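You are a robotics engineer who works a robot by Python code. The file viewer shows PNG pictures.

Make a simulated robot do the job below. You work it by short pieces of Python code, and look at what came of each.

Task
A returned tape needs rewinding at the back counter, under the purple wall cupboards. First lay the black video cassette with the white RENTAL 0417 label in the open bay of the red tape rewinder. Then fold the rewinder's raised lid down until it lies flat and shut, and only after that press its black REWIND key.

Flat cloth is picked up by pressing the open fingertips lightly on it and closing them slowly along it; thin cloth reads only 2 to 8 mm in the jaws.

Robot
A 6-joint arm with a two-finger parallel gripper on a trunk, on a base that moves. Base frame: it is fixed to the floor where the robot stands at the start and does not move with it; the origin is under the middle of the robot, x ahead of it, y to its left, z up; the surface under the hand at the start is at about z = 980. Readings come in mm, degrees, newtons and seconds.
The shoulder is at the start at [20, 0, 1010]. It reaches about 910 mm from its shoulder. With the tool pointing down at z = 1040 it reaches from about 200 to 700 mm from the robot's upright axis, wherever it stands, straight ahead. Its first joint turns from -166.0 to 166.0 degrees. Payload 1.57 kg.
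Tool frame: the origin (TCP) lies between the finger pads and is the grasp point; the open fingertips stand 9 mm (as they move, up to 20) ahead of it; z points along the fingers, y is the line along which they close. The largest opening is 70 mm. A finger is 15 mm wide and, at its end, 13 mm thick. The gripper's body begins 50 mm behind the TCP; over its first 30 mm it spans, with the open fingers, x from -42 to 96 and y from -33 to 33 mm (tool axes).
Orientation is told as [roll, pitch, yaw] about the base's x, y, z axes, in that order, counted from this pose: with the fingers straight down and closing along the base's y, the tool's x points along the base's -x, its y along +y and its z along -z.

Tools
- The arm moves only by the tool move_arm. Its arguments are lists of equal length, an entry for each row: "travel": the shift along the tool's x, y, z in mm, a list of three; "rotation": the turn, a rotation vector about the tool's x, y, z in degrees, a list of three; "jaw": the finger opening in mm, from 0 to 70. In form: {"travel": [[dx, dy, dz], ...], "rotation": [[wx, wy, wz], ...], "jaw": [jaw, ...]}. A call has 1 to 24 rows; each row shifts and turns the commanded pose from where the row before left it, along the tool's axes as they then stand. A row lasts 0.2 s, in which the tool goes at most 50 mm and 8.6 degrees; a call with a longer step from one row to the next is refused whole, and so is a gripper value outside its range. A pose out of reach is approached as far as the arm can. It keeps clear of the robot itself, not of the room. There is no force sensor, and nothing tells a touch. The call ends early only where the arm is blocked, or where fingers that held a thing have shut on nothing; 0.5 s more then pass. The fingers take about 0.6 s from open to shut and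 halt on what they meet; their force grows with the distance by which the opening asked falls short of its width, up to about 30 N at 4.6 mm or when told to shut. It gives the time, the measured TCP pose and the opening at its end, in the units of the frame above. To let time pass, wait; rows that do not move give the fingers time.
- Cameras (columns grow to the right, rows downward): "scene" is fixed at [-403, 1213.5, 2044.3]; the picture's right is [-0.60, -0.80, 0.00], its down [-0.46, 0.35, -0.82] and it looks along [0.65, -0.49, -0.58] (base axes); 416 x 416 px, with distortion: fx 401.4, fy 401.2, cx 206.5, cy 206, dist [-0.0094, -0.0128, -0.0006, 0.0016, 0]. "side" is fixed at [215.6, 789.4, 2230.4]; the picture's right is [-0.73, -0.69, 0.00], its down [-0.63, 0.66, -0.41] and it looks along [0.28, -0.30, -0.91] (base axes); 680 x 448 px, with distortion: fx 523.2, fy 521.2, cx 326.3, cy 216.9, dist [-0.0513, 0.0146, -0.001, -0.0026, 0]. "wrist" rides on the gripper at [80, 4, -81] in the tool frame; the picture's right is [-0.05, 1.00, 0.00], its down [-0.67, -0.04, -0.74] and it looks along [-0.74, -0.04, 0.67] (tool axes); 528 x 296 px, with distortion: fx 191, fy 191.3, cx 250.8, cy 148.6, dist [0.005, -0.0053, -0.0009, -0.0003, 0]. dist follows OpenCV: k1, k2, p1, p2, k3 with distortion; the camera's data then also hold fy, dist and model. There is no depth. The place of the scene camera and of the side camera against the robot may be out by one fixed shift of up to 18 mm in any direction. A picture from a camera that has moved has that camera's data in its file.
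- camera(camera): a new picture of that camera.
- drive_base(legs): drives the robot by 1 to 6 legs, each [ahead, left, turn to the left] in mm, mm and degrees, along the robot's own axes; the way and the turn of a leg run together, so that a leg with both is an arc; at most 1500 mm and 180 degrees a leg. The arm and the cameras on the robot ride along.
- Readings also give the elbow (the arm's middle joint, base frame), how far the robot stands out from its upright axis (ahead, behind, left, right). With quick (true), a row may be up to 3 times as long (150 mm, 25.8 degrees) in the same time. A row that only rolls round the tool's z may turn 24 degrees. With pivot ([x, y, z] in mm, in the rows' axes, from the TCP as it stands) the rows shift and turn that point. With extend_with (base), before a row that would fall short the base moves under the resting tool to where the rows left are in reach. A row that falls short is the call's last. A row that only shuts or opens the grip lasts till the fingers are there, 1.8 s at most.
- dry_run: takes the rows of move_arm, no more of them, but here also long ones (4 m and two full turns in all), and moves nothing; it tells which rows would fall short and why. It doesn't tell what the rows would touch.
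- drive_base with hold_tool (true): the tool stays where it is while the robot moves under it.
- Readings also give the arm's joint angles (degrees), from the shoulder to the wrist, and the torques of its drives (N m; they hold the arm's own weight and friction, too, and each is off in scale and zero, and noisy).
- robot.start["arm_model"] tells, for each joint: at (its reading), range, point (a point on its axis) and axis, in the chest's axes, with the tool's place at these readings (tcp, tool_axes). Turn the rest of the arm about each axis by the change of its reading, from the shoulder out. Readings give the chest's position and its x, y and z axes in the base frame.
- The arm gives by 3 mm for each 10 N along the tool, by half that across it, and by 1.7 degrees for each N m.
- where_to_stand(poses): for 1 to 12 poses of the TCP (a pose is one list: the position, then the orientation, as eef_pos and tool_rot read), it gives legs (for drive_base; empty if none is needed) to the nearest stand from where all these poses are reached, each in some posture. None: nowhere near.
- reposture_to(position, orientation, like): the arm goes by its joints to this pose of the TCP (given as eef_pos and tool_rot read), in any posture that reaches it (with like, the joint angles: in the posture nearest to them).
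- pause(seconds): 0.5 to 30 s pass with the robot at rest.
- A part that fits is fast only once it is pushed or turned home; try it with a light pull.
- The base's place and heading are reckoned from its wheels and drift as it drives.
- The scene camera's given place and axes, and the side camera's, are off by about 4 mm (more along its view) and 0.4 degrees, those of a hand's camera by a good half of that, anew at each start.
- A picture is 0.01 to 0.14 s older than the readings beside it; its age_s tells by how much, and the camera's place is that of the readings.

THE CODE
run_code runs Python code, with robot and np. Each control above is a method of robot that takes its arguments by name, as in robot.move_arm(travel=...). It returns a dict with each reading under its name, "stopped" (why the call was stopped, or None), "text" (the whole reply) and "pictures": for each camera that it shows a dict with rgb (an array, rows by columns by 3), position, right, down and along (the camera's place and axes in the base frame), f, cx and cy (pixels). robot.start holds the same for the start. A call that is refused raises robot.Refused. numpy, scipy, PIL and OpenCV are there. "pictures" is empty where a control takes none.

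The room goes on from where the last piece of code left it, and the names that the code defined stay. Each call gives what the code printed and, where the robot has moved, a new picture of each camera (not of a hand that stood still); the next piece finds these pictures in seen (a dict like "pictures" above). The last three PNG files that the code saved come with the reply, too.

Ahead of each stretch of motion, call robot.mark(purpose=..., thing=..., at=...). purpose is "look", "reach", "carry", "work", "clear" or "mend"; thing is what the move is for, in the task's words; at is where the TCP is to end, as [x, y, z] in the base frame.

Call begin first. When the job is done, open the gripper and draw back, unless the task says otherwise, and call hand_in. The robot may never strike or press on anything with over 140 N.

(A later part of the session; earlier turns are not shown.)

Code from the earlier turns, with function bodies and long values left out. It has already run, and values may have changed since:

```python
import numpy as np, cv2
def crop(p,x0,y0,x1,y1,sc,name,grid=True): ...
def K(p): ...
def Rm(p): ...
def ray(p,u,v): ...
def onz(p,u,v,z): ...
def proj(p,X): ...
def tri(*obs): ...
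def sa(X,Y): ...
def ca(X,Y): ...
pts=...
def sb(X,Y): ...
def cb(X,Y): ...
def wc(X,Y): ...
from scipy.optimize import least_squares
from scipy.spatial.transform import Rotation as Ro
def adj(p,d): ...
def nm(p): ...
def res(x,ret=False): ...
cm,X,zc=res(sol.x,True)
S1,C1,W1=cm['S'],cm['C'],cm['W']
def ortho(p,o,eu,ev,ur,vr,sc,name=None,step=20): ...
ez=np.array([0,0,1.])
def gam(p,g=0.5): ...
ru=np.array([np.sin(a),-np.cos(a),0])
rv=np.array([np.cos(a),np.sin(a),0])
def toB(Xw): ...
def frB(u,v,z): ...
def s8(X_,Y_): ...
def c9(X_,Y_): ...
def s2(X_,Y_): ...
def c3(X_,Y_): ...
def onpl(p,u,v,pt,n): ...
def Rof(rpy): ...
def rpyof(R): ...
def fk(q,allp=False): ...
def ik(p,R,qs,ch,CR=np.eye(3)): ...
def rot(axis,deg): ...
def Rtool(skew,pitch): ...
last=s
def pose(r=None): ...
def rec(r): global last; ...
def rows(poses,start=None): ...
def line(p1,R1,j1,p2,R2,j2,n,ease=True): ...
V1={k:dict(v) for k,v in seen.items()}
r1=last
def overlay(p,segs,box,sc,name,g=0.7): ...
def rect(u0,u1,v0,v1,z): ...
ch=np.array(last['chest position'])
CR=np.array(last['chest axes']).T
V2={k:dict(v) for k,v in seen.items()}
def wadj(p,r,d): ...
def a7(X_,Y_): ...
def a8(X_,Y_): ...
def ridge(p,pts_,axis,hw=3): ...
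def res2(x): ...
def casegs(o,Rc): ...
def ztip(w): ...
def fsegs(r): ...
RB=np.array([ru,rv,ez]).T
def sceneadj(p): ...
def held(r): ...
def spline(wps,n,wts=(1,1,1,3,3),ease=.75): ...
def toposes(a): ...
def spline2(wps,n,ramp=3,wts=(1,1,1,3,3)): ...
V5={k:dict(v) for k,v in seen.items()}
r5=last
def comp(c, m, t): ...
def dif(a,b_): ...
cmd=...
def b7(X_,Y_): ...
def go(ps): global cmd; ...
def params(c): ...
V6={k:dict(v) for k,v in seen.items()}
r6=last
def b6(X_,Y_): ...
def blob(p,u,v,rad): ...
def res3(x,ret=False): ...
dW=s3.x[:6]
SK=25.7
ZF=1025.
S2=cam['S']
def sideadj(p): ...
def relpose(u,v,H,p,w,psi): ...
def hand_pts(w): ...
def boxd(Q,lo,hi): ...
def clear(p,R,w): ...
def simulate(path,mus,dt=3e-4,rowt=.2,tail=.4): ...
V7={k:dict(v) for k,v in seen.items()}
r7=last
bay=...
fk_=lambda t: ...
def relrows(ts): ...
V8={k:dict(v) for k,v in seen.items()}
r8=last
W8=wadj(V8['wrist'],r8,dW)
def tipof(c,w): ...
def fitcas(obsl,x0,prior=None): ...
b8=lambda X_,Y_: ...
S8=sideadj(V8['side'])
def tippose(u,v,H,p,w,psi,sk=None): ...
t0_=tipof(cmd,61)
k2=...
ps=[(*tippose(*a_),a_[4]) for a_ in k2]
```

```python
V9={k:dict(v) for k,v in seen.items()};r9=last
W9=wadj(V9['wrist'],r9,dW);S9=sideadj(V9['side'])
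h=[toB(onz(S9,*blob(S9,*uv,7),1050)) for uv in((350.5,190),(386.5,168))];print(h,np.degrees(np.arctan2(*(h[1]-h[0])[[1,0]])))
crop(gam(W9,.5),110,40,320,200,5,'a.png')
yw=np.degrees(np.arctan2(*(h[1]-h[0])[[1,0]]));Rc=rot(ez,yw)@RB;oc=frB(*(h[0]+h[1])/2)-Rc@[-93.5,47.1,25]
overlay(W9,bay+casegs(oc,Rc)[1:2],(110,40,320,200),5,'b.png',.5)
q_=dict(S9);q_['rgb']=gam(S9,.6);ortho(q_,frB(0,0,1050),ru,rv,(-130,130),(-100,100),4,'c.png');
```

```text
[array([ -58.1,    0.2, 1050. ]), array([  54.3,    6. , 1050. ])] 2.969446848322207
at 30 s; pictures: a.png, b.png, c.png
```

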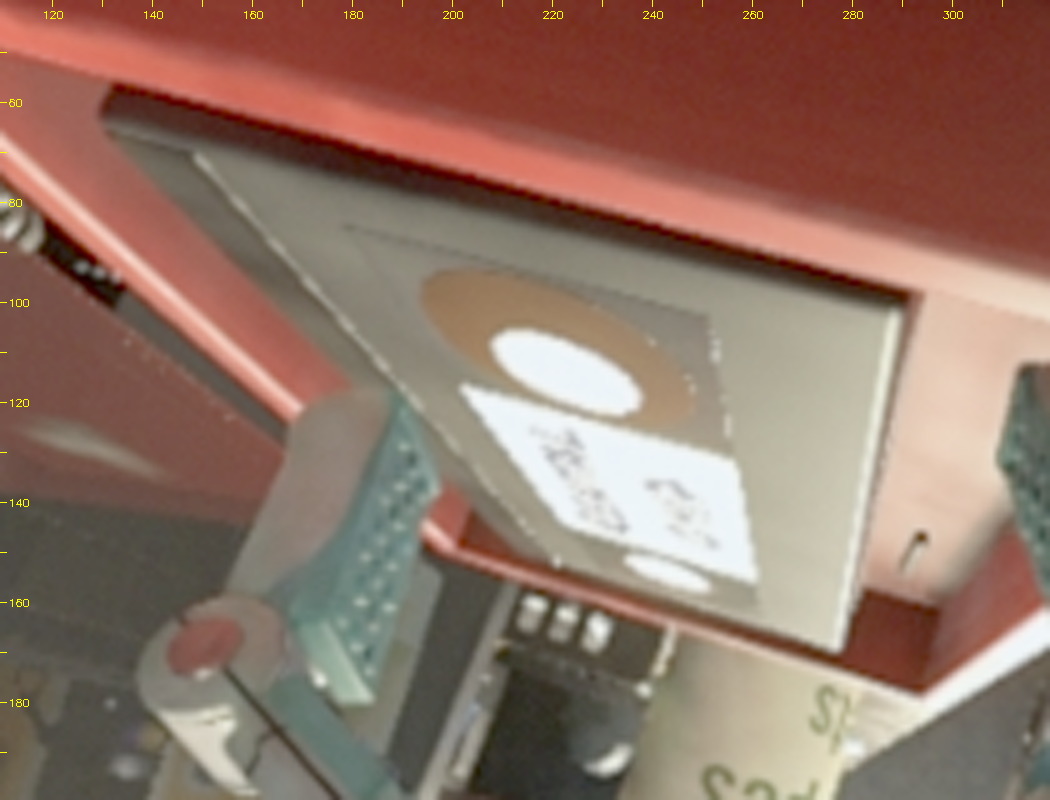

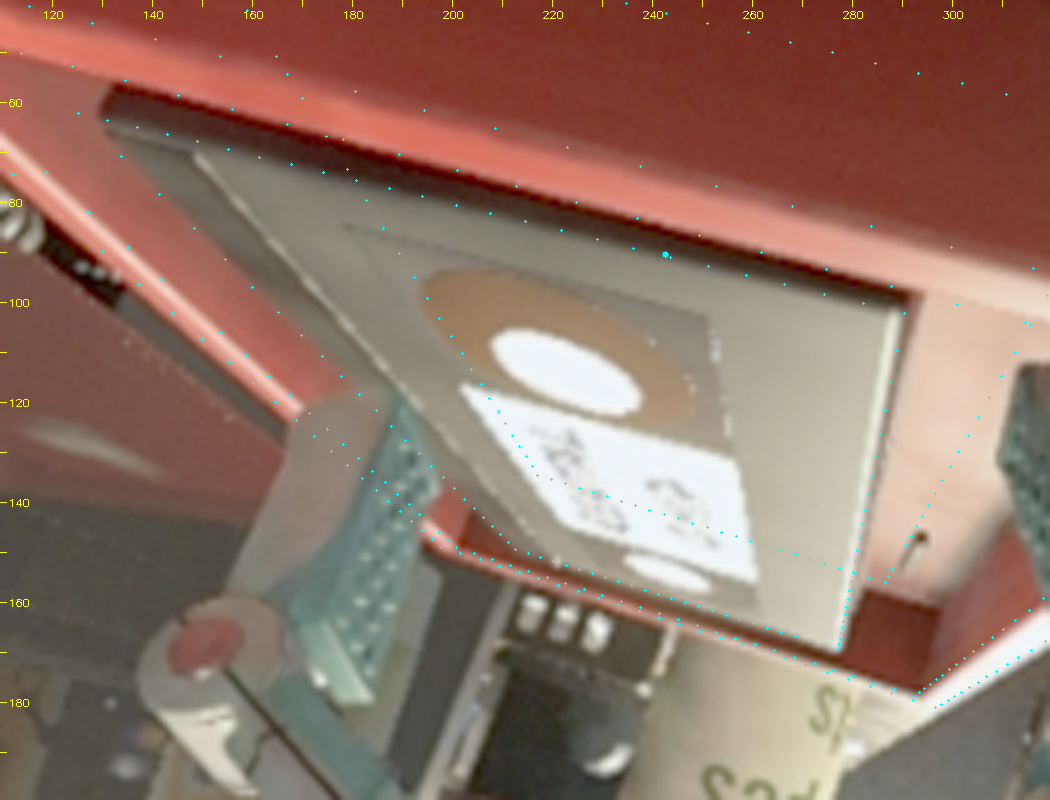

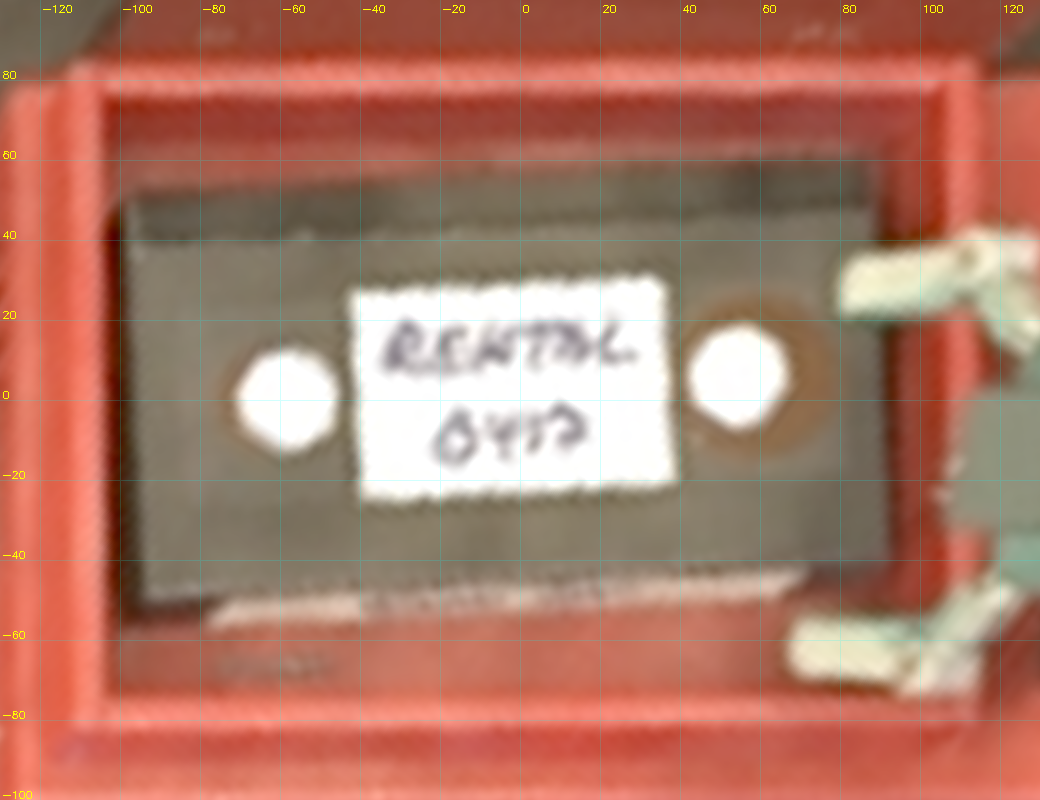

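```python
a5=lambda X_,Y_:(110+X_/5-.5,40+Y_/5-.5)
labc=[(np.array([X[k]-X['BR']])@np.array([(X['BR']-X['BL'])/np.linalg.norm(X['BR']-X['BL']),(X['TR']-X['BR'])/np.linalg.norm(X['TR']-X['BR'])]).T)[0] for k in('labTL','labTR','labBR','labBL')];print(labc)
def f9(x):
    cw=wadj(V9['wrist'],r9,dW+x[6:12]);r=list(x[6:12]/[1,1,1,.2,.2,.2])
    Rc=RB@Ro.from_euler('xyz',x[3:6],degrees=True).as_matrix();oc=frB(*x[:3])-Rc@[-93.5,51.5,12.5];lw,lh,hv=x[12:15];r+=[(lw-39.4)/.7,(lh-26)/.7,(hv-47)/.7]
    for q,uv,sg in(((-.7,.7,24.7),a5(897,308),1),((-186.3,.7,24.7),a5(837,651),1),((-.7,102.5,24.7),a5(102,125),1.5),((-37.4,hv,25),a5(566,372),.6),((-149.6,hv,25),a5(668,573),.6),((-93.5+lw,hv+lh,25),a5(459,383),.6),((-93.5+lw,hv-lh,25),a5(736,461),.6),((-93.5-lw,hv-lh,25),a5(757,583),.6),((-93.5-lw,hv+lh,25),a5(563,524),.6)):
        r+=list((proj(cw,oc+Rc@q)[0]-uv)/sg)
    for q,uv in(((-149.6,hv,25),(350.5,190)),((-37.4,hv,25),(386.5,168))): r+=list((proj(S9,oc+Rc@q)[0]-blob(S9,*uv,7))/.3)
    for q,uv in(((-104.6,74.5,1054),a5(458,547)),((-104.6,-74.5,1054),a5(921,691)),((-104.6,-74.5,1025),a5(938,607))): r+=list((proj(cw,frB(*q))[0]-uv)/.7)
    for A,D,uvs in((frB(104.6,0,1054),rv,[a5(115,83),a5(520,187),a5(915,290)]),(frB(0,74.5,1054),ru,[a5(0,130),a5(303,410)])):
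        for uv in uvs:
            o,dd=ray(cw,*uv);n=np.cross(A-o,D);n/=np.linalg.norm(n);r.append(n@dd*191/.7)
    return np.array(r)
o9=least_squares(f9,np.r_[-2,6,1037.5,0,0,3,np.zeros(6),39.4,26,47],loss='soft_l1');print(o9.cost,np.round(o9.x,2).tolist(),np.round(np.sqrt(np.diag(np.linalg.inv(o9.jac.T@o9.jac))),2).tolist())
W5=wadj(V5['wrist'],r5,dW);W6=wadj(V6['wrist'],r6,dW);W7=wadj(V7['wrist'],r7,dW)
crop(gam(W5,.5),160,0,240,90,9,'a.png')
crop(gam(W7,.45),0,0,220,180,5,'b.png')
crop(gam(W8,.45),0,0,240,240,4,'c.png')
```

```text
[array([-134. ,   73.8]), array([-55.1,  74.5]), array([-54.7,  22.2]), array([-132.5,   21.8])]
6.151398573368436 [-2.6, 7.21, 1038.17, 0.15, 0.43, 3.11, 0.22, 0.18, -0.54, -0.07, 0.0, 0.11, 38.7, 25.35, 47.39] [0.57, 0.69, 0.44, 0.57, 0.33, 0.3, 0.49, 0.68, 0.78, 0.17, 0.15, 0.17, 0.7, 0.35, 0.53]
at 30 s; pictures: a.png, b.png, c.png
```

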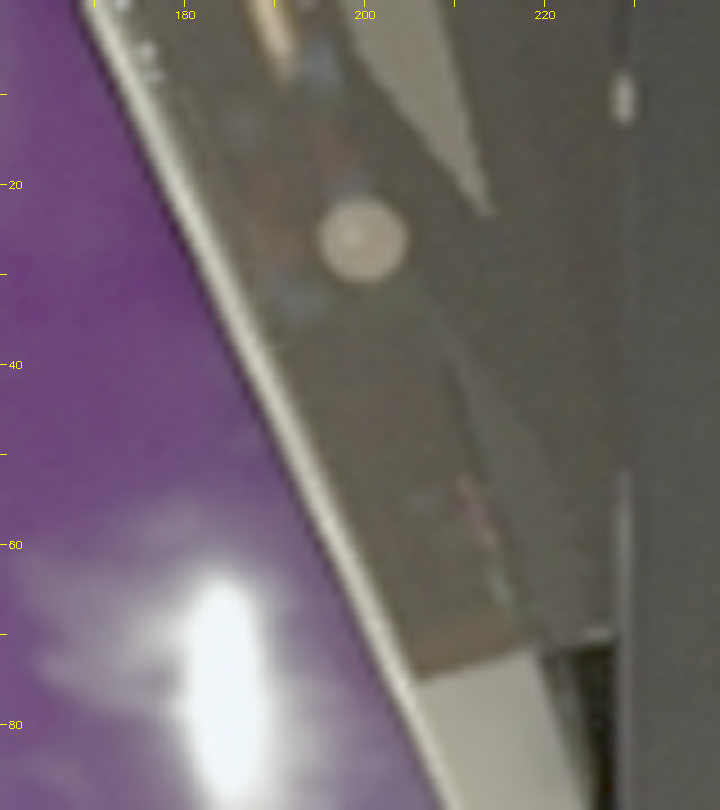

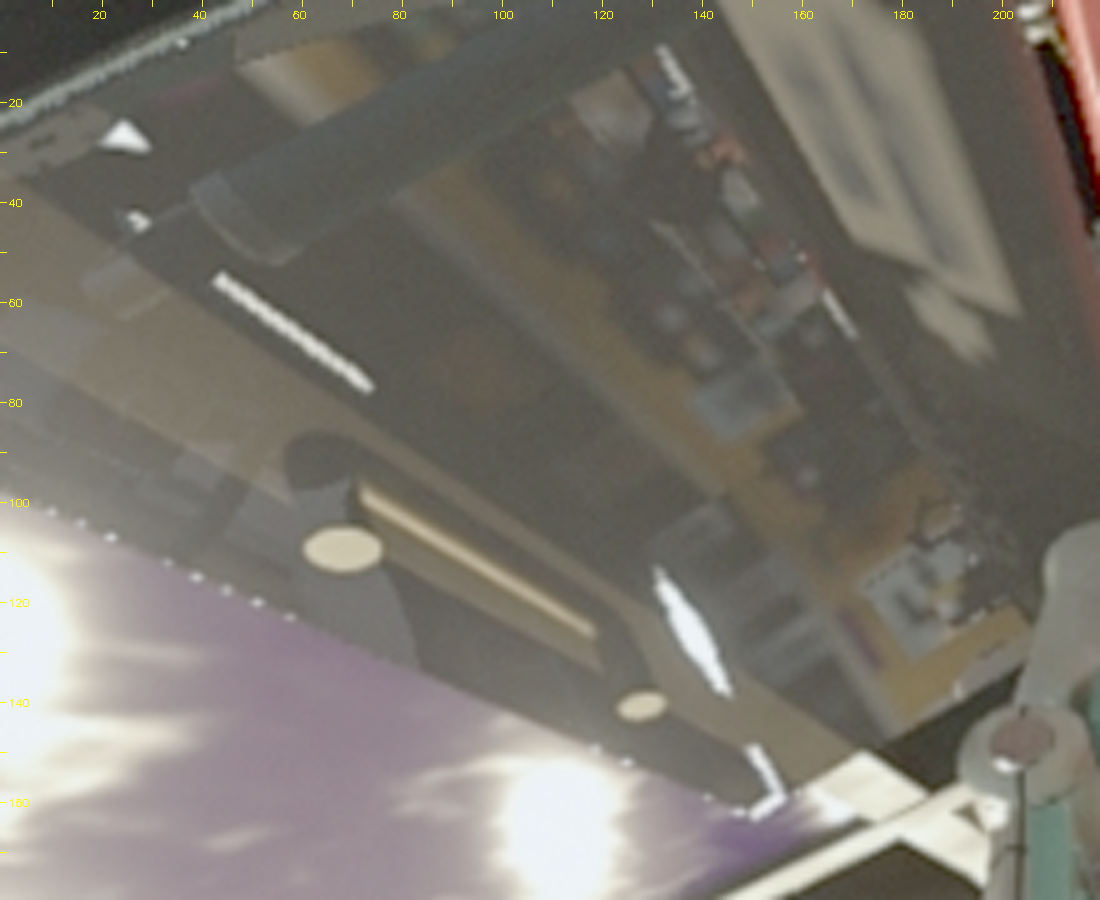

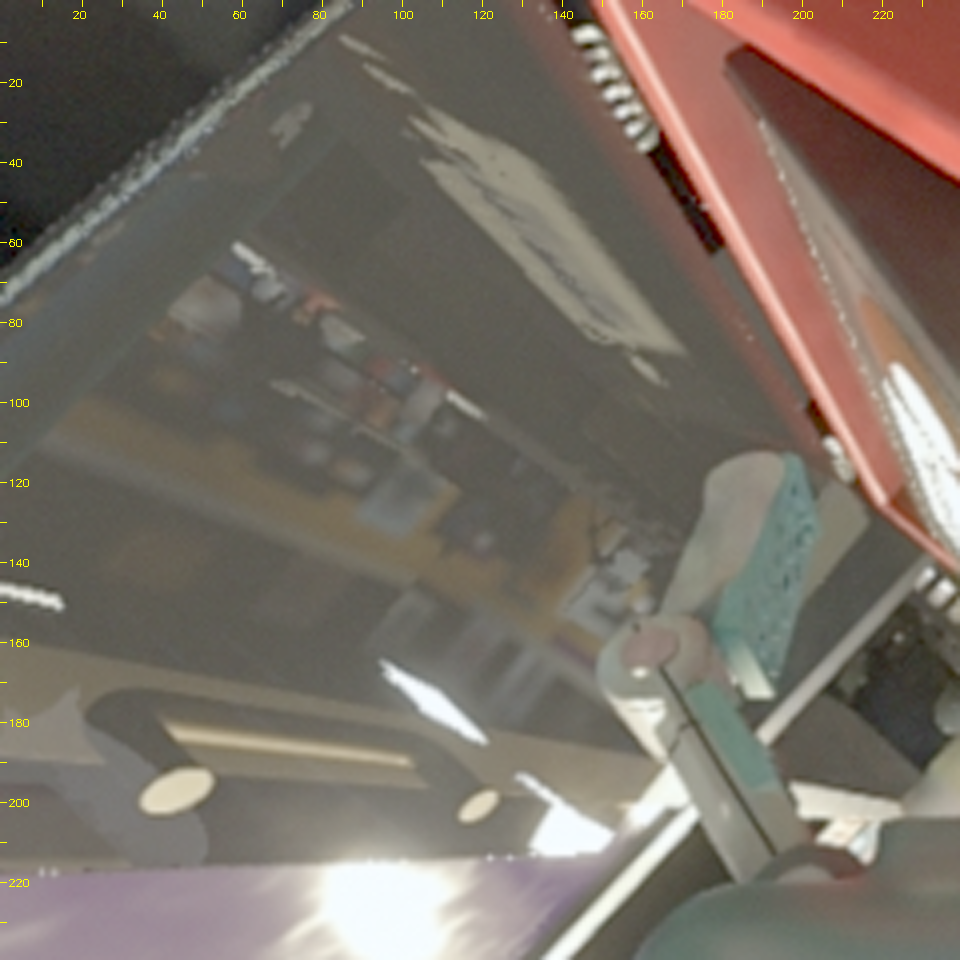

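```python
w5=lambda X_,Y_:(W5,160+X_/9-.5,Y_/9-.5);w7=lambda X_,Y_:(W7,X_/5-.5,Y_/5-.5);w8=lambda X_,Y_:(W8,X_/4-.5,Y_/4-.5);w6=lambda X_,Y_:(W6,100+X_/3-.5,Y_/3-.5)
for k,o in {'postL':(w5(363,240),w7(642,706),w8(479,806),w6(143,349)),'postR':(w7(343,549),w8(177,791),(S2,*s8(612,312)[1:])),'cornerL':(w5(415,683),w7(755,822),(S2,*s8(188,552)[1:])),
 'hingeL':((W5,*b7(122,108)),w8(838,458),(wadj(V1['wrist'],r1,dW),240/5-.5,100+772/5-.5)),'hingeR':(w8(615,88),(S2,*s8(645,524)[1:]),(W9,103,76))}.items():
    Xw,e=tri(*o);print(k,toB(Xw),e)
def line2d(obsl):
    A=[];b_=[]
    for p,u,v in obsl:
        o,d=ray(p,u,v);o=toB(o);d=RB.T@d;n=np.array([-d[2],d[1]]);n/=np.linalg.norm(n);A.append(n);b_.append(n@o[1:])
    x=np.linalg.lstsq(np.array(A),np.array(b_),rcond=None)[0];return x,np.array(A)@x-b_
print('top edge',line2d([w5(100,10),w5(255,360),w5(400,670),w7(111,538),w7(290,617),w7(628,763),w8(45,872),w8(300,866)]))
for o in(w8(0,305),w8(350,5),w7(0,135),w7(270,3)): print('right edge',toB(onpl(*o,frB(112.6,0,0),ru)))
for o in(w5(415,683),w5(610,640),(W5,*b7(0,335)),(W5,*b7(55,318))): print('left edge',toB(onpl(*o,frB(-112.6,0,0),ru)))
Sx=sideadj(V2['side']);q_=dict(Sx);ortho(q_,frB(0,0,1031),ru,rv,(100,220),(-110,20),7,'a.png',10)
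crop(gam(W7,.5),400,0,490,50,8,'b.png')
print('key',tri((Sx,*pts['key'][0][1:]),(C1,*pts['key'][1][1:]))[0][2],toB(onz(Sx,*pts['key'][0][1:],1031)))
```

```text
postL [ -40.2   69.8 1211.5] [0.9, 0.7, 0.6, 0.9]
postR [  36.1   74.7 1214.9] [0.6, 1.6, 1.9]
cornerL [-112.9   64.7 1226.9] [1.2, 1.2, 0.2]
hingeL [ -74.    86.4 1058.7] [0.6, 0.2, 0.7]
hingeR [  73.7   88.  1057.4] [1.0, 0.9, 1.2]
top edge (array([  69.7, 1230. ]), array([-0.2, -0.4,  0.5,  0.6,  0.5,  0.2, -0.2, -0.9]))
right edge [ 112.6   67.3 1141.7]
right edge [ 112.6   72.  1088.1]
right edge [ 112.6   64.5 1179.2]
right edge [ 112.6   67.5 1147.6]
left edge [-112.6   65.9 1227.3]
left edge [-112.6   65.9 1194.9]
left edge [-112.6   76.6 1075.8]
left edge [-112.6   77.8 1063.5]
key 1026.4459429653368 [ 162.5  -53.3 1031. ]
at 30 s; pictures: a.png, b.png
```

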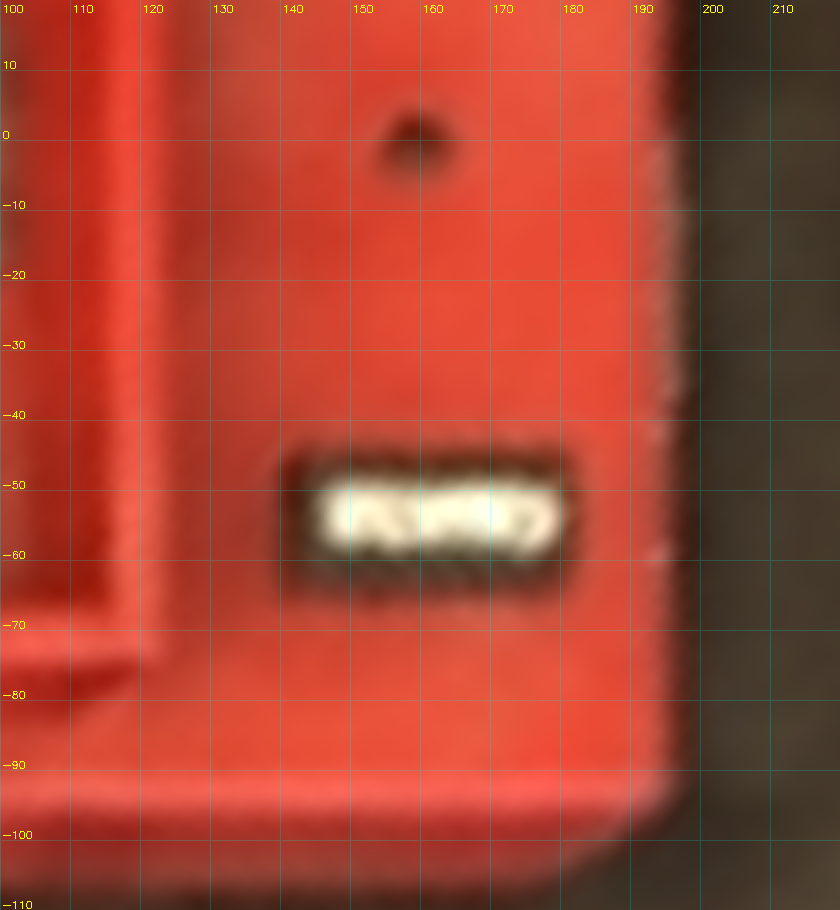

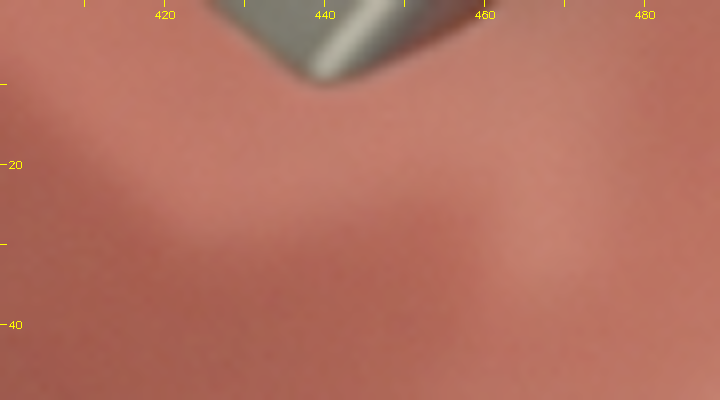

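```python
HG=np.array([86.5,1058.]);LL=170.5;TO=2.
def lidpt(al,rad,t):
    a_=np.radians(al);return HG+rad*np.array([-np.cos(a_),np.sin(a_)])+t*np.array([np.sin(a_),np.cos(a_)])
def uppose(u,v,z,sk,p,w):
    R=Rtool(sk,p);return frB(u,v,z)-R@np.array([7.5,-w/2,ztip(w)]),R,w
def lidclear(p,R,w,al):
    Q=toB(p+hand_pts(w)@R.T);a_=np.radians(al);d=Q[:,1:]-HG
    L=np.c_[Q[:,0],d@[-np.cos(a_),np.sin(a_)],d@[np.sin(a_),np.cos(a_)]]
    return np.array([boxd(L,(-113,0,-3.5),(113,LL,TO)),boxd(L,(-44,150,0),(44,162,32)),boxd(Q,(-300,110,1208),(800,500,2000)),boxd(Q,(-98,-42,1025),(92,62,1050.5)),clear(p,R,w).min()])
print(lidpt(85,LL,-3.5),lidpt(85,LL,TO))
T0=toB(cmd[0]+cmd[1]@[7.5,-35,ztip(70)]);print(T0)
wp=[[*T0,SK,70,70],[81,11,1095,25,69,70],[83,14,1160,19,62,48],[85,36,1222,15,56,30],[86,57,1243,14,55,30],[86,74,1240,14,55,30]]
ps=[uppose(*a_) for a_ in spline2(wp,11,ramp=2)]
q=np.array(last['joint angles'])
for p,R,w in ps:
    q,e=ik(p,R,q,ch,CR);print(toB(p),round(w),q,lidclear(p,R,w,85))
print(robot.dry_run(**rows(ps,cmd))['text'])
```

```text
[  68.2 1227.5] [  73.6 1228. ]
[  80.5   13.5 1069.2]
[  77.7  -24.3 1075.7] 70 [  49.    29.1    0.    78.2 -146.5  -74.7   41.3] [ 56.1 107.8 127.3  11.5   6.6]
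[  78.   -25.7 1090.8] 70 [  49.1   28.1    0.    77.4 -146.7  -75.5   42. ] [ 56.2  99.3 119.2  21.2  12.1]
[  78.8  -24.2 1113.8] 66 [  49.1   26.5    0.    76.1 -146.9  -75.6   42.8] [ 54.   85.7 108.6  39.4  32.8]
[  80.1  -20.2 1138.2] 58 [  48.8   24.9    0.    74.8 -147.1  -74.6   43.7] [ 51.3  76.4 101.   56.9  57.2]
[  81.   -15.8 1162.2] 49 [  48.5   23.6    0.    73.1 -147.4  -73.7   44.6] [48.2 68.2 95.3 78.9 78.5]
[  81.7   -9.4 1186.1] 41 [  48.2   23.1    0.    70.4 -147.5  -73.6   45.9] [ 42.6  55.7  83.8 102.5 101.2]
[  82.2    0.9 1209.8] 33 [  47.6   23.6    0.    66.4 -147.7  -73.8   47.6] [ 33.   46.3  73.4 126.6 124.8]
[  82.6   12.2 1230.2] 30 [  47.    24.8    0.    61.6 -148.2  -74.6   49.7] [ 21.5  40.6  63.3 147.3 145.2]
[  83.2   27.9 1249.3] 30 [  46.1   27.7    0.    54.2 -149.3  -76.7   52.7] [ 21.5  43.5  47.6 166.2 163.8]
[  83.3   41.8 1250.4] 30 [  45.3   30.5    0.    49.5 -149.8  -77.8   54.3] [ 15.1  38.8  33.7 167.3 164.8]
[  83.3   50.1 1247.9] 30 [  44.9   32.1    0.    47.2 -150.   -78.1   55. ] [ 12.   36.2  25.4 164.8 162.4]
every row is in reach
at 30 s; pictures: scene, wrist, side
```

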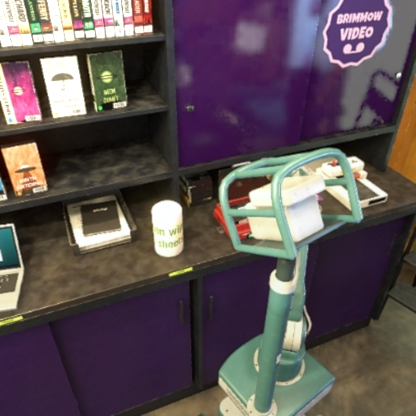

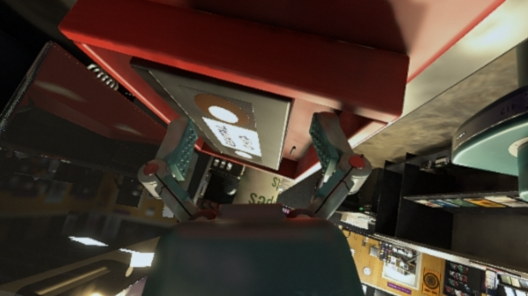

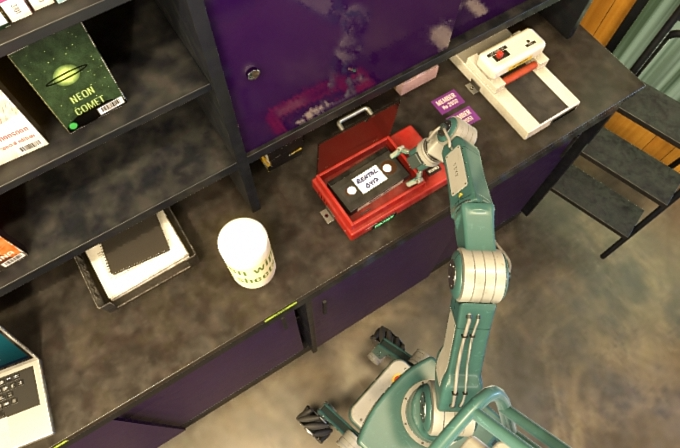

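```python
robot.mark(purpose='reach',thing="rewinder's raised lid",at=ps[-1][0].tolist())
r=go(ps)
```

```text
t 33.6 stopped None B [  83.9   51.1 1247.7] rot [-35.7, -11.5, 83.8] w 29.5 q [45.0, 32.2, 0.0, 46.7, -150.0, -78.7, 55.0] tq [0.52, -20.69, -0.28, -8.3, 0.73, 0.47, -0.17]
meas-cmd (array([ 0.6,  0.9, -0.2]), [-0.12, 0.05, 0.08])
at 34 s; pictures: scene, wrist, side
```

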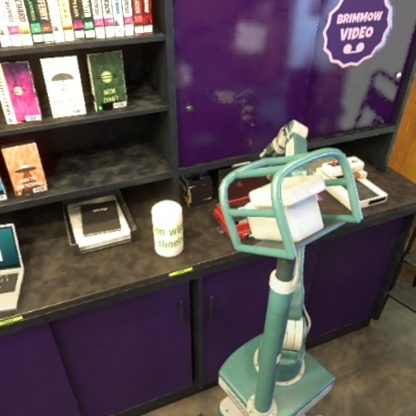

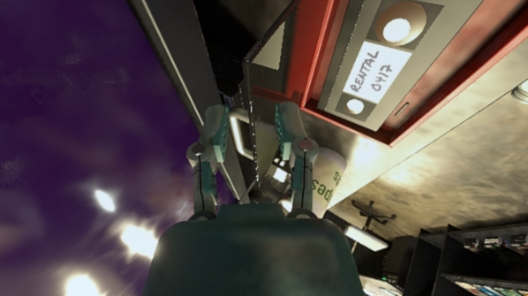

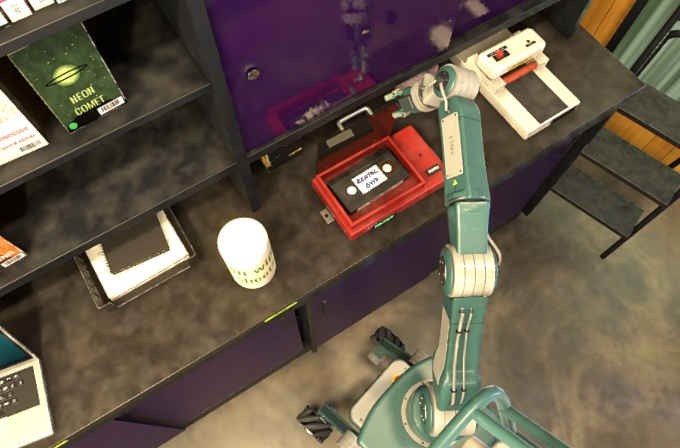

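```python
V10={k:dict(v) for k,v in seen.items()};r10=last
W10=wadj(V10['wrist'],r10,dW)
def lidsegs(al): return [[frB(u,*lidpt(al,rad,t)) for u,rad in((-113,0),(-113,LL),(113,LL),(113,0))] for t in(-3.5,TO)]+[[frB(u,*lidpt(al,156,t)) for u,t in((-38,0),(-38,26),(38,26),(38,0))]]
overlay(W10,lidsegs(85)+fsegs(r10)+bay,(100,0,400,220),4,'a.png',.5)
crop(gam(W10,.5),170,0,330,180,6,'b.png')
```

```text
at 34 s; pictures: a.png, b.png
```

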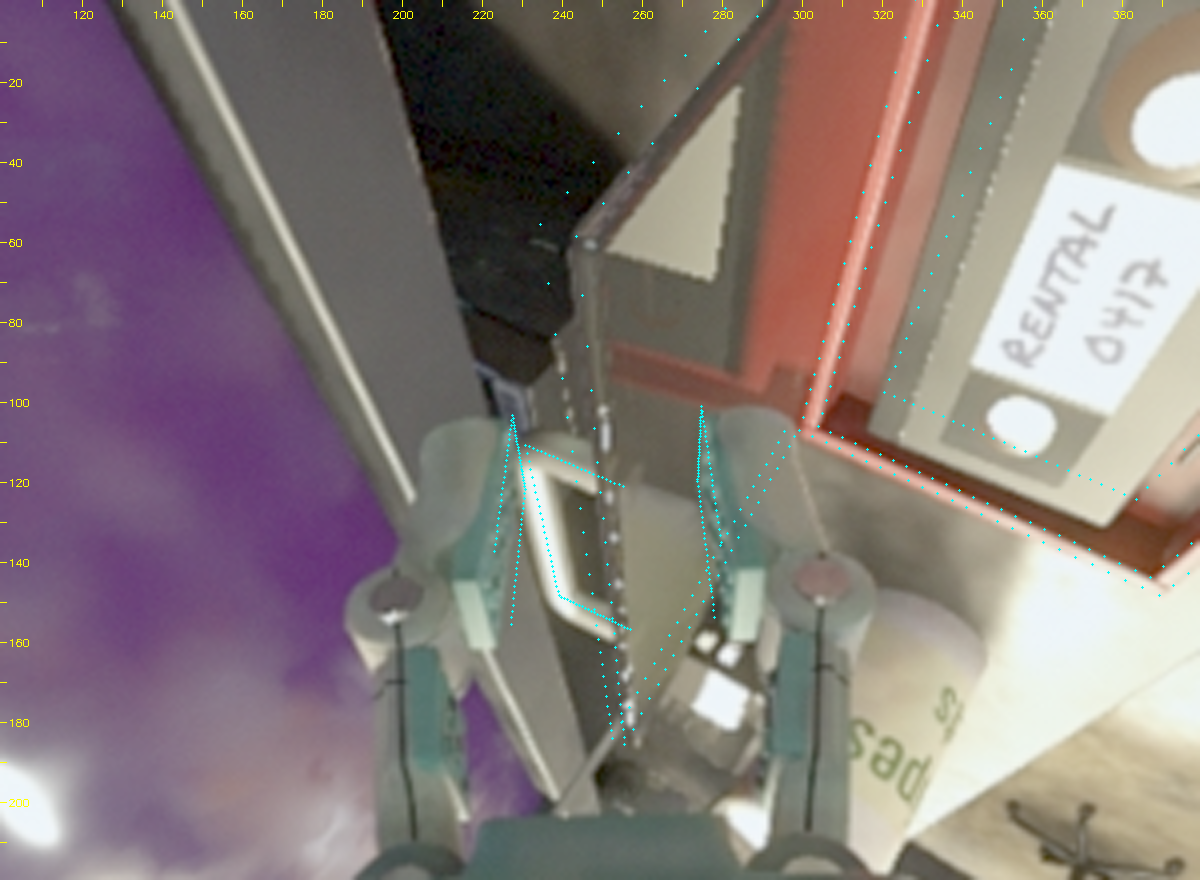

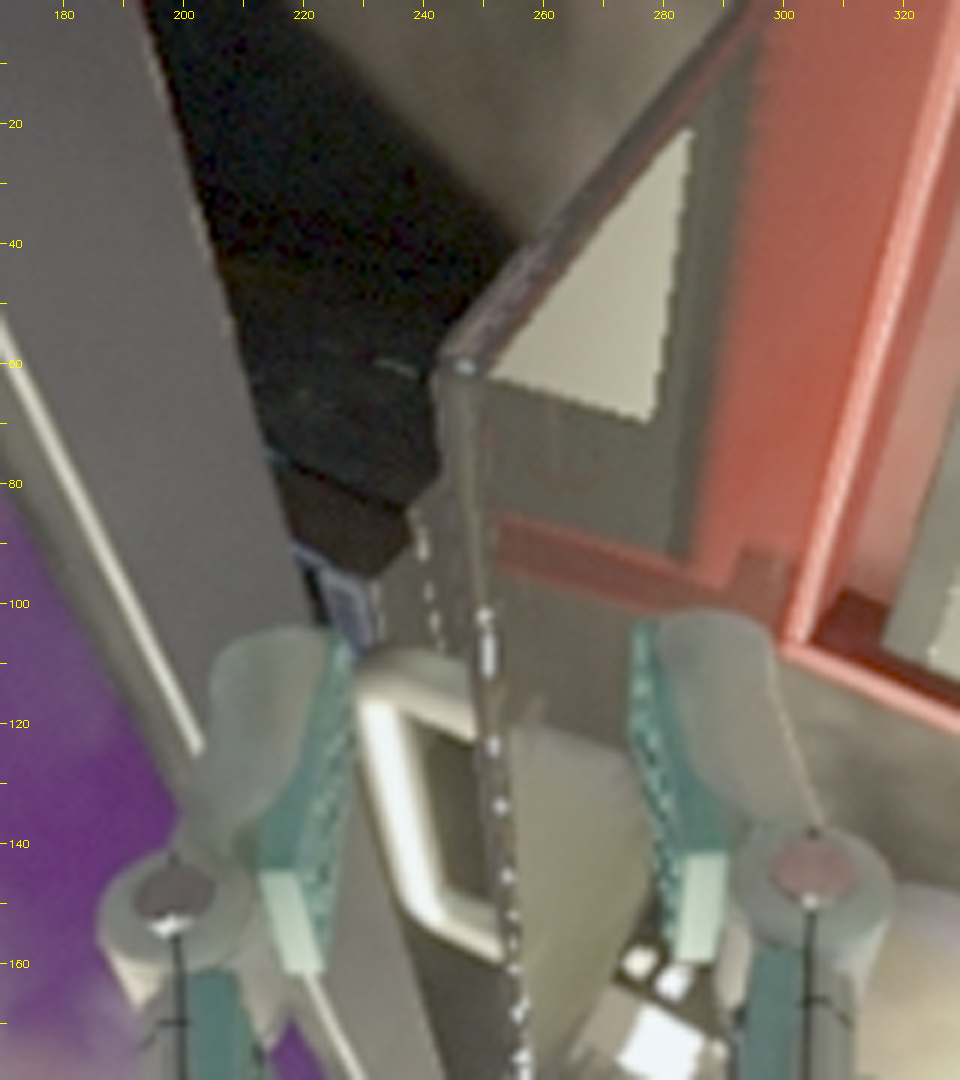

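```python
print(toB(onpl(W10,170+466/6-.5,366/6-.5,frB(113,0,0),ru)))
LL=169.5
def lidT(al,p,d=17,gap=0):
    if al>=p:
        pr=np.radians(p);return lidpt(al,LL,TO)+d*np.array([np.cos(pr),-np.sin(pr)])+gap*np.array([np.sin(pr),np.cos(pr)])
    return lidpt(al,LL-d,TO+gap)
ps=[uppose(86,*lidT(83.6,55,3,8),14,55,30),uppose(86,*lidT(83.6,55,13,5),14,55,30),uppose(86,*lidT(83.6,55,17,1),14,55,30)]
als=[83.6]*3+[81,77,72,67,62,57,52,48.5,46.5]
ps+=[uppose(86,*lidT(al,55),14,55,30) for al in als[3:]]
for (p,R,w),al in zip(ps,als): print(al,toB(p),lidclear(p,R,w,al))
robot.mark(purpose='work',thing="rewinder's raised lid",at=uppose(86,*lidT(0,60),14,60,30)[0].tolist())
r=go(ps)
```

```text
[ 113.    65.8 1227.8]
83.6 [  83.3   54.  1236.7] [  8.   29.9  21.5 153.6 151.3]
83.6 [  83.3   57.3 1226.8] [  5.   27.5  18.2 143.7 141.4]
83.6 [  83.3   56.3 1221.2] [  1.1  27.4  19.2 138.2 135.9]
81 [  83.3   47.9 1219.7] [  0.3  27.4  27.6 136.6 134.4]
77 [  83.3   36.2 1217.6] [  0.2  27.4  39.3 134.5 132.3]
72 [  83.3   21.9 1213.8] [  0.2  27.4  53.6 130.7 128.6]
67 [  83.3    8.  1208.8] [  0.1  27.4  67.5 125.7 123.6]
62 [  83.3   -5.4 1202.6] [  0.1  27.4  81.1 119.5 117.5]
57 [  83.3  -18.2 1195.2] [  0.   27.4  94.7 112.2 110.2]
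52 [  83.3  -29.7 1187.3] [ -0.   27.4 107.3 104.2 102.4]
48.5 [  83.3  -36.9 1181.5] [  0.   27.4 115.6  98.6  96.7]
46.5 [  83.3  -40.9 1177.9] [  0.   27.4 120.3  95.4  93.2]
t 36.8 stopped None B [  82.6  -41.  1177.5] rot [-35.6, -11.5, 83.8] w 29.5 q [50.3, 15.5, 0.0, 83.3, -144.8, -64.8, 39.1] tq [0.05, -15.73, -0.16, -9.55, 0.73, 0.32, -0.1]
meas-cmd (array([-0.7, -0.1, -0.4]), [-0.22, 0.04, 0.1])
at 37 s; pictures: scene, wrist, side
```

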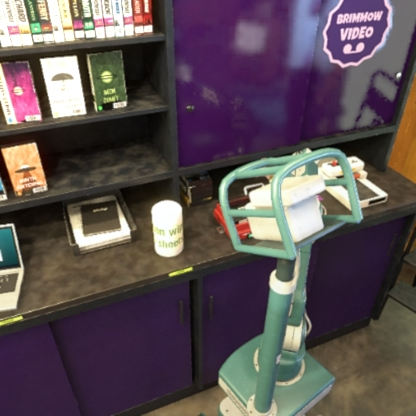

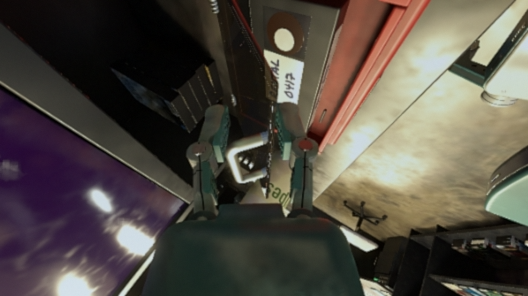

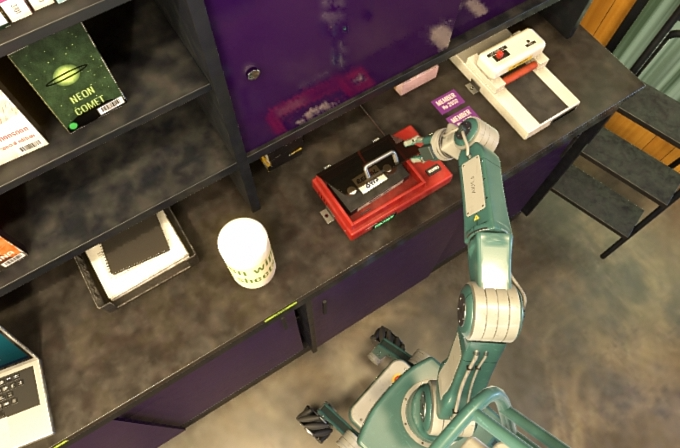

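```python
V11={k:dict(v) for k,v in seen.items()};r11=last
W11=wadj(V11['wrist'],r11,dW)
overlay(W11,lidsegs(38)+fsegs(r11),(180,0,340,200),5,'a.png',.5)
crop(gam(W11,.5),190,40,330,200,7,'b.png')
overlay(sideadj(V11['side']),lidsegs(38)+fsegs(r11),(300,110,470,245),6,'c.png')
```

```text
at 37 s; pictures: a.png, b.png, c.png
```

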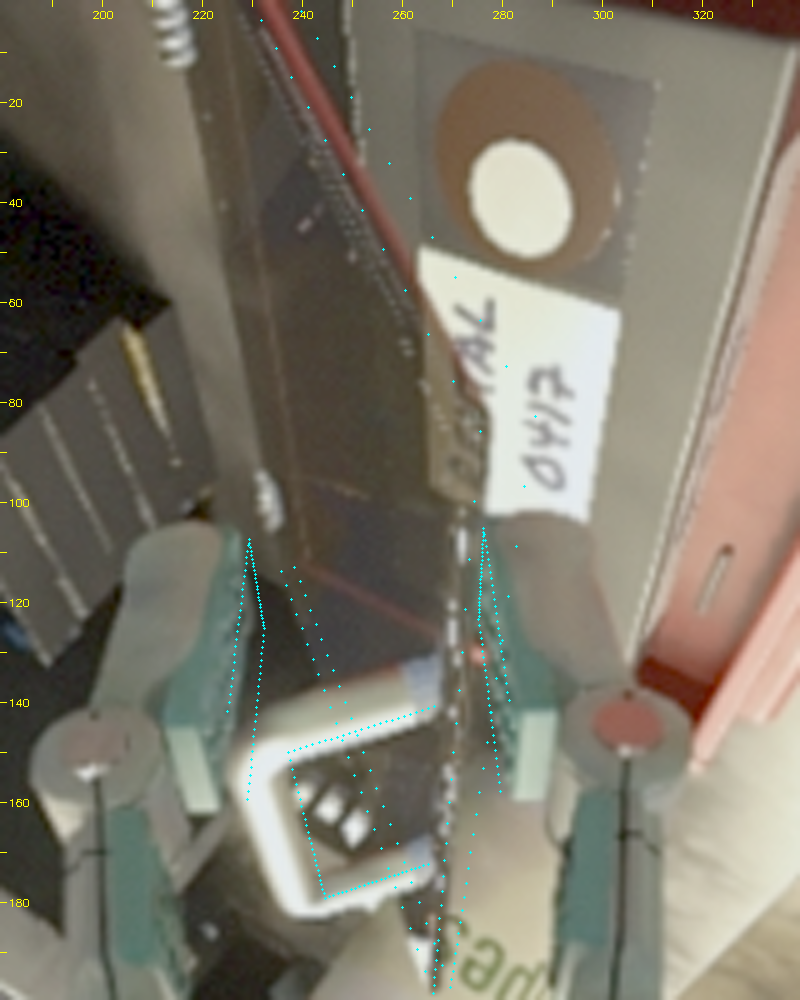

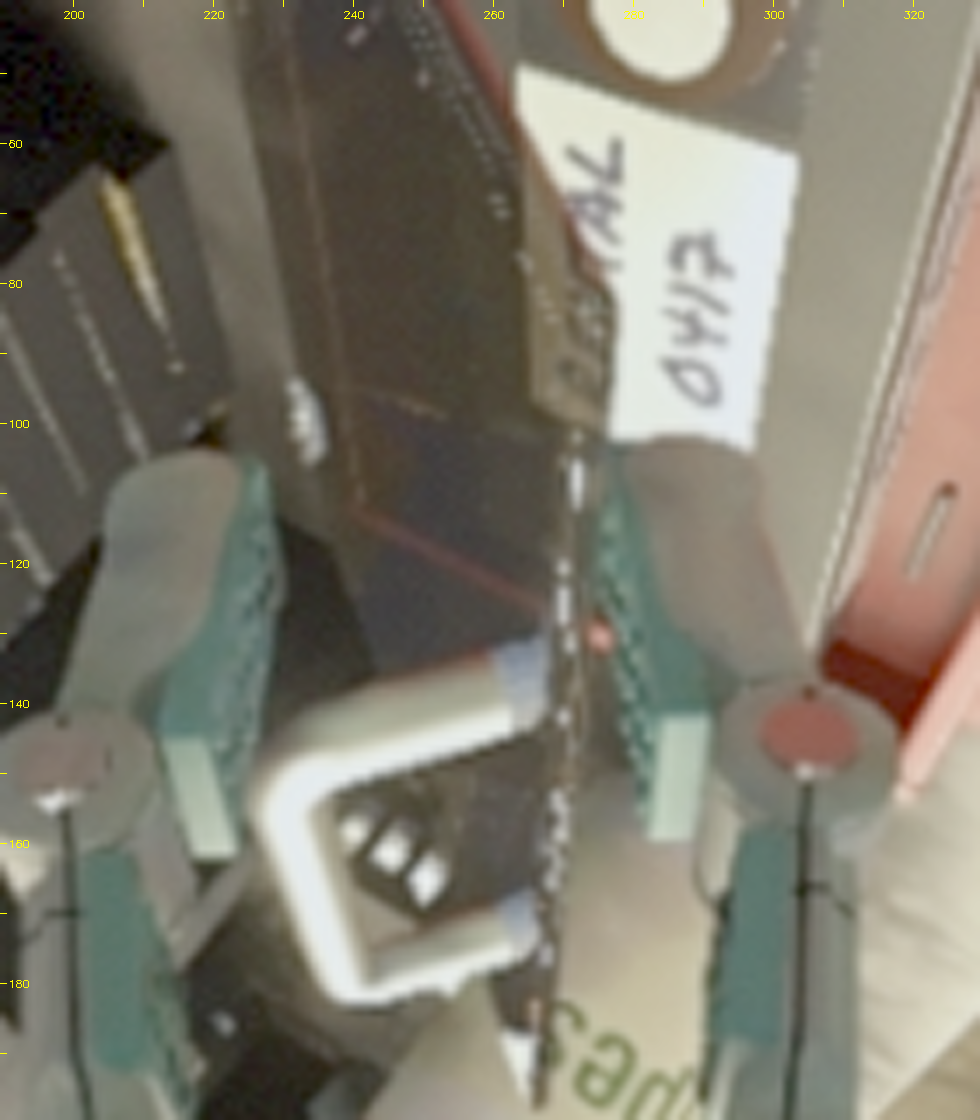

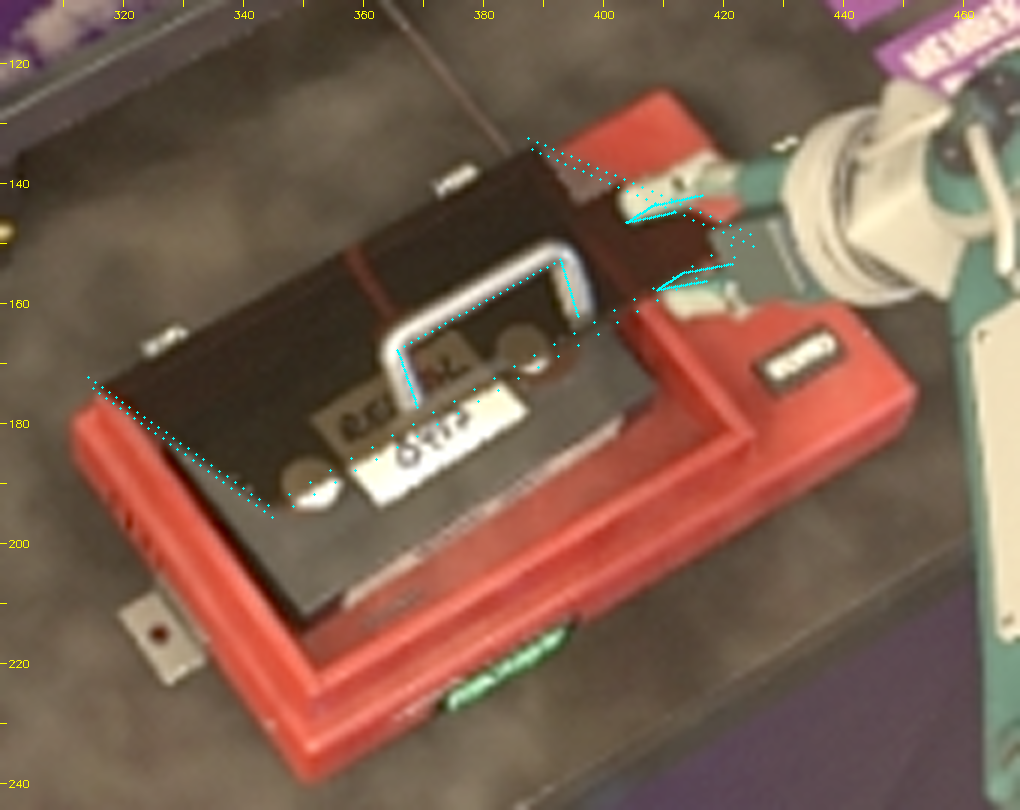

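```python
for uv in((277.3,82),(266,86)):
    c=toB(onpl(W11,*uv,frB(113,0,0),ru));d=c[1:]-HG;print(c,np.linalg.norm(d),np.degrees(np.arctan2(d[1],-d[0])))
for uv in((250.5,61.5),(242.5,59)):
    c=toB(onpl(W10,*uv,frB(113,0,0),ru));d=c[1:]-HG;print(c,np.linalg.norm(d),np.degrees(np.arctan2(d[1],-d[0])))
S11=sideadj(V11['side'])
for o in(((W11,190+305/7-.5,40+420/7-.5),(S11,300+165/6-.5,110+341/6-.5),w8(838,458)),((W11,180+172/5-.5,25/5-.5),(S11,300+456/6-.5,110+180/6-.5),w8(615,88))):
    Xw,e=tri(*o);print('hinge',toB(Xw),e)
L0=tipof(cmd,30)+[0,0,ZF];print('lower tip',L0,'edge',lidpt(39.5,LL,-3.5))
def lowT(al,p,d): pr=np.radians(p);return lidpt(al,LL,-3.5)+d*np.array([np.cos(pr),-np.sin(pr)])
def lowpose(vz,p): return (*tippose(86,vz[0],vz[1]-ZF,p,30,0,14),30)
seq=[(37.5,54.5,9),(34,53.5,10),(29.5,52,11),(24.5,50.5,11),(19.5,49,11),(14.5,48,11),(10,48,11),(6.5,48,10),(4.2,48,8),(2.8,48,5),(1.8,48,2),(1,48,-1),(.3,48,-4.5)]
ps=[lowpose(lowT(*a_),a_[1]) for a_ in seq]+[lowpose((-89.5,1056),48)]
for (p,R,w),a_ in zip(ps,seq+[(0,0,0)]): print(a_,tipof((p,R),30)+[0,0,ZF],lidclear(p,R,w,a_[0]))
```

```text
[ 113.   -45.2 1161.4] 167.45825489611886 38.12270334491828
[ 113.   -42.  1166.3] 168.0602190454545 40.120527075731786
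[ 113.    63.9 1227.5] 171.0512192070459 82.39909240774695
[ 113.    68.5 1228.1] 171.0255049040993 83.9595119348357
hinge [ -75.5   87.5 1058.1] [1.3, 1.0, 0.4]
hinge [  73.4   87.2 1059.5] [1.3, 0.6, 1.0]
lower tip [  86.   -41.6 1152.8] edge [ -46.5 1163.1]
(37.5, 54.5, 9) [  86.   -44.9 1151.1] [  0.1  27.4 124.1  94.   91.4]
(34, 53.5, 10) [  86.   -50.  1141.8] [  0.2  27.4 131.9  85.6  81.3]
(29.5, 52, 11) [  86.   -56.  1129.8] [  0.2  27.4 141.9  75.3  68.3]
(24.5, 50.5, 11) [  86.   -62.2 1116.6] [  0.2  27.4 153.1  65.3  54.4]
(19.5, 49, 11) [  86.   -67.2 1103. ] [  0.2  27.5 163.9  56.2  40.5]
(14.5, 48, 11) [  86.   -71.1 1088.9] [  0.2  27.6 174.4  48.2  26.2]
(10, 48, 11) [  86.   -73.7 1075.8] [  0.3  27.9 183.6  40.5  13.1]
(6.5, 48, 10) [  86.   -75.6 1066.3] [  0.4  27.9 190.7  37.1   4.5]
(4.2, 48, 8) [  86.   -77.4 1061. ] [  0.3  27.8 195.3  33.3   4.6]
(2.8, 48, 5) [  86.   -79.6 1059.1] [  0.2  27.6 198.2  32.5   5.1]
(1.8, 48, 2) [  86.   -81.7 1058.3] [  0.1  27.5 200.3  32.9   4.3]
(1, 48, -1) [  86.   -83.7 1058.2] [  0.7  27.4 202.   33.9   4.4]
(0.3, 48, -4.5) [  86.   -86.  1058.7] [  3.   27.4 203.6  35.7   5.9]
(0, 0, 0) [  86.   -89.5 1056. ] [  6.5  27.4 208.   35.9   7.3]
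at 37 s; pictures: none, as the robot has not moved
```

```python
r=go(ps)
```

```text
t 39.9 stopped None B [  83.8  -91.2 1081. ] rot [-42.8, -10.5, 85.1] w 29.5 q [55.5, 10.9, 0.0, 107.8, -127.7, -50.4, 12.8] tq [0.31, -14.26, -0.18, -8.57, 0.78, 0.03, -0.18]
meas-cmd (array([ 0.5,  0.6, -0. ]), [-0.08, 0.13, 0.04])
at 40 s; pictures: scene, wrist, side
```

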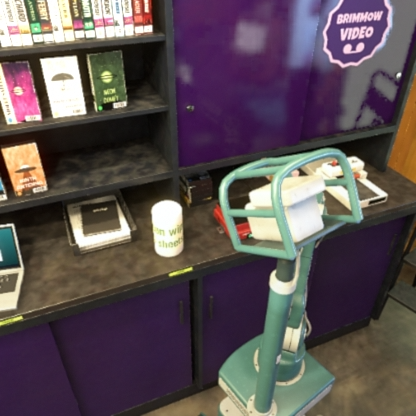

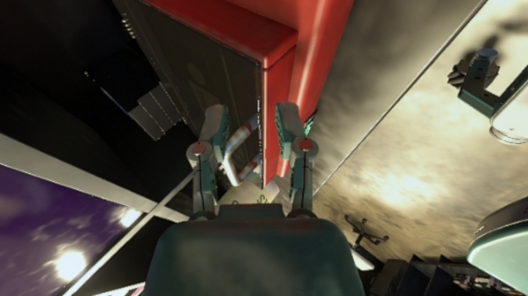

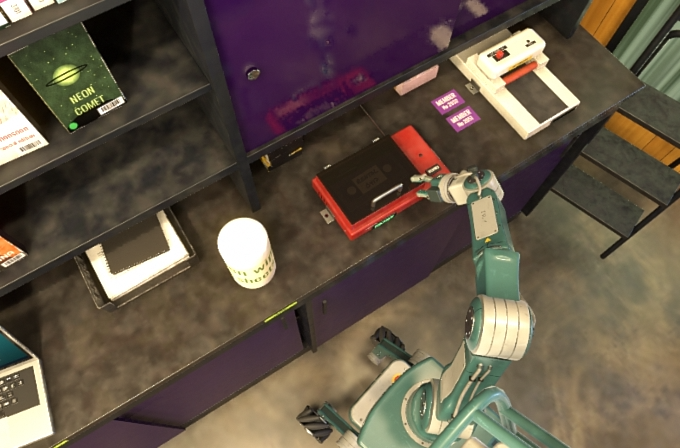

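```python
V12={k:dict(v) for k,v in seen.items()};r12=last
W12=wadj(V12['wrist'],r12,dW)
overlay(W12,lidsegs(0)+fsegs(r12)+bay[:1],(100,0,400,200),4,'a.png',.5)
crop(gam(W12,.5),160,0,340,180,6,'b.png')
crop(gam(V12['side'],.7),300,110,470,245,6,'c.png')
```

```text
at 40 s; pictures: a.png, b.png, c.png
```

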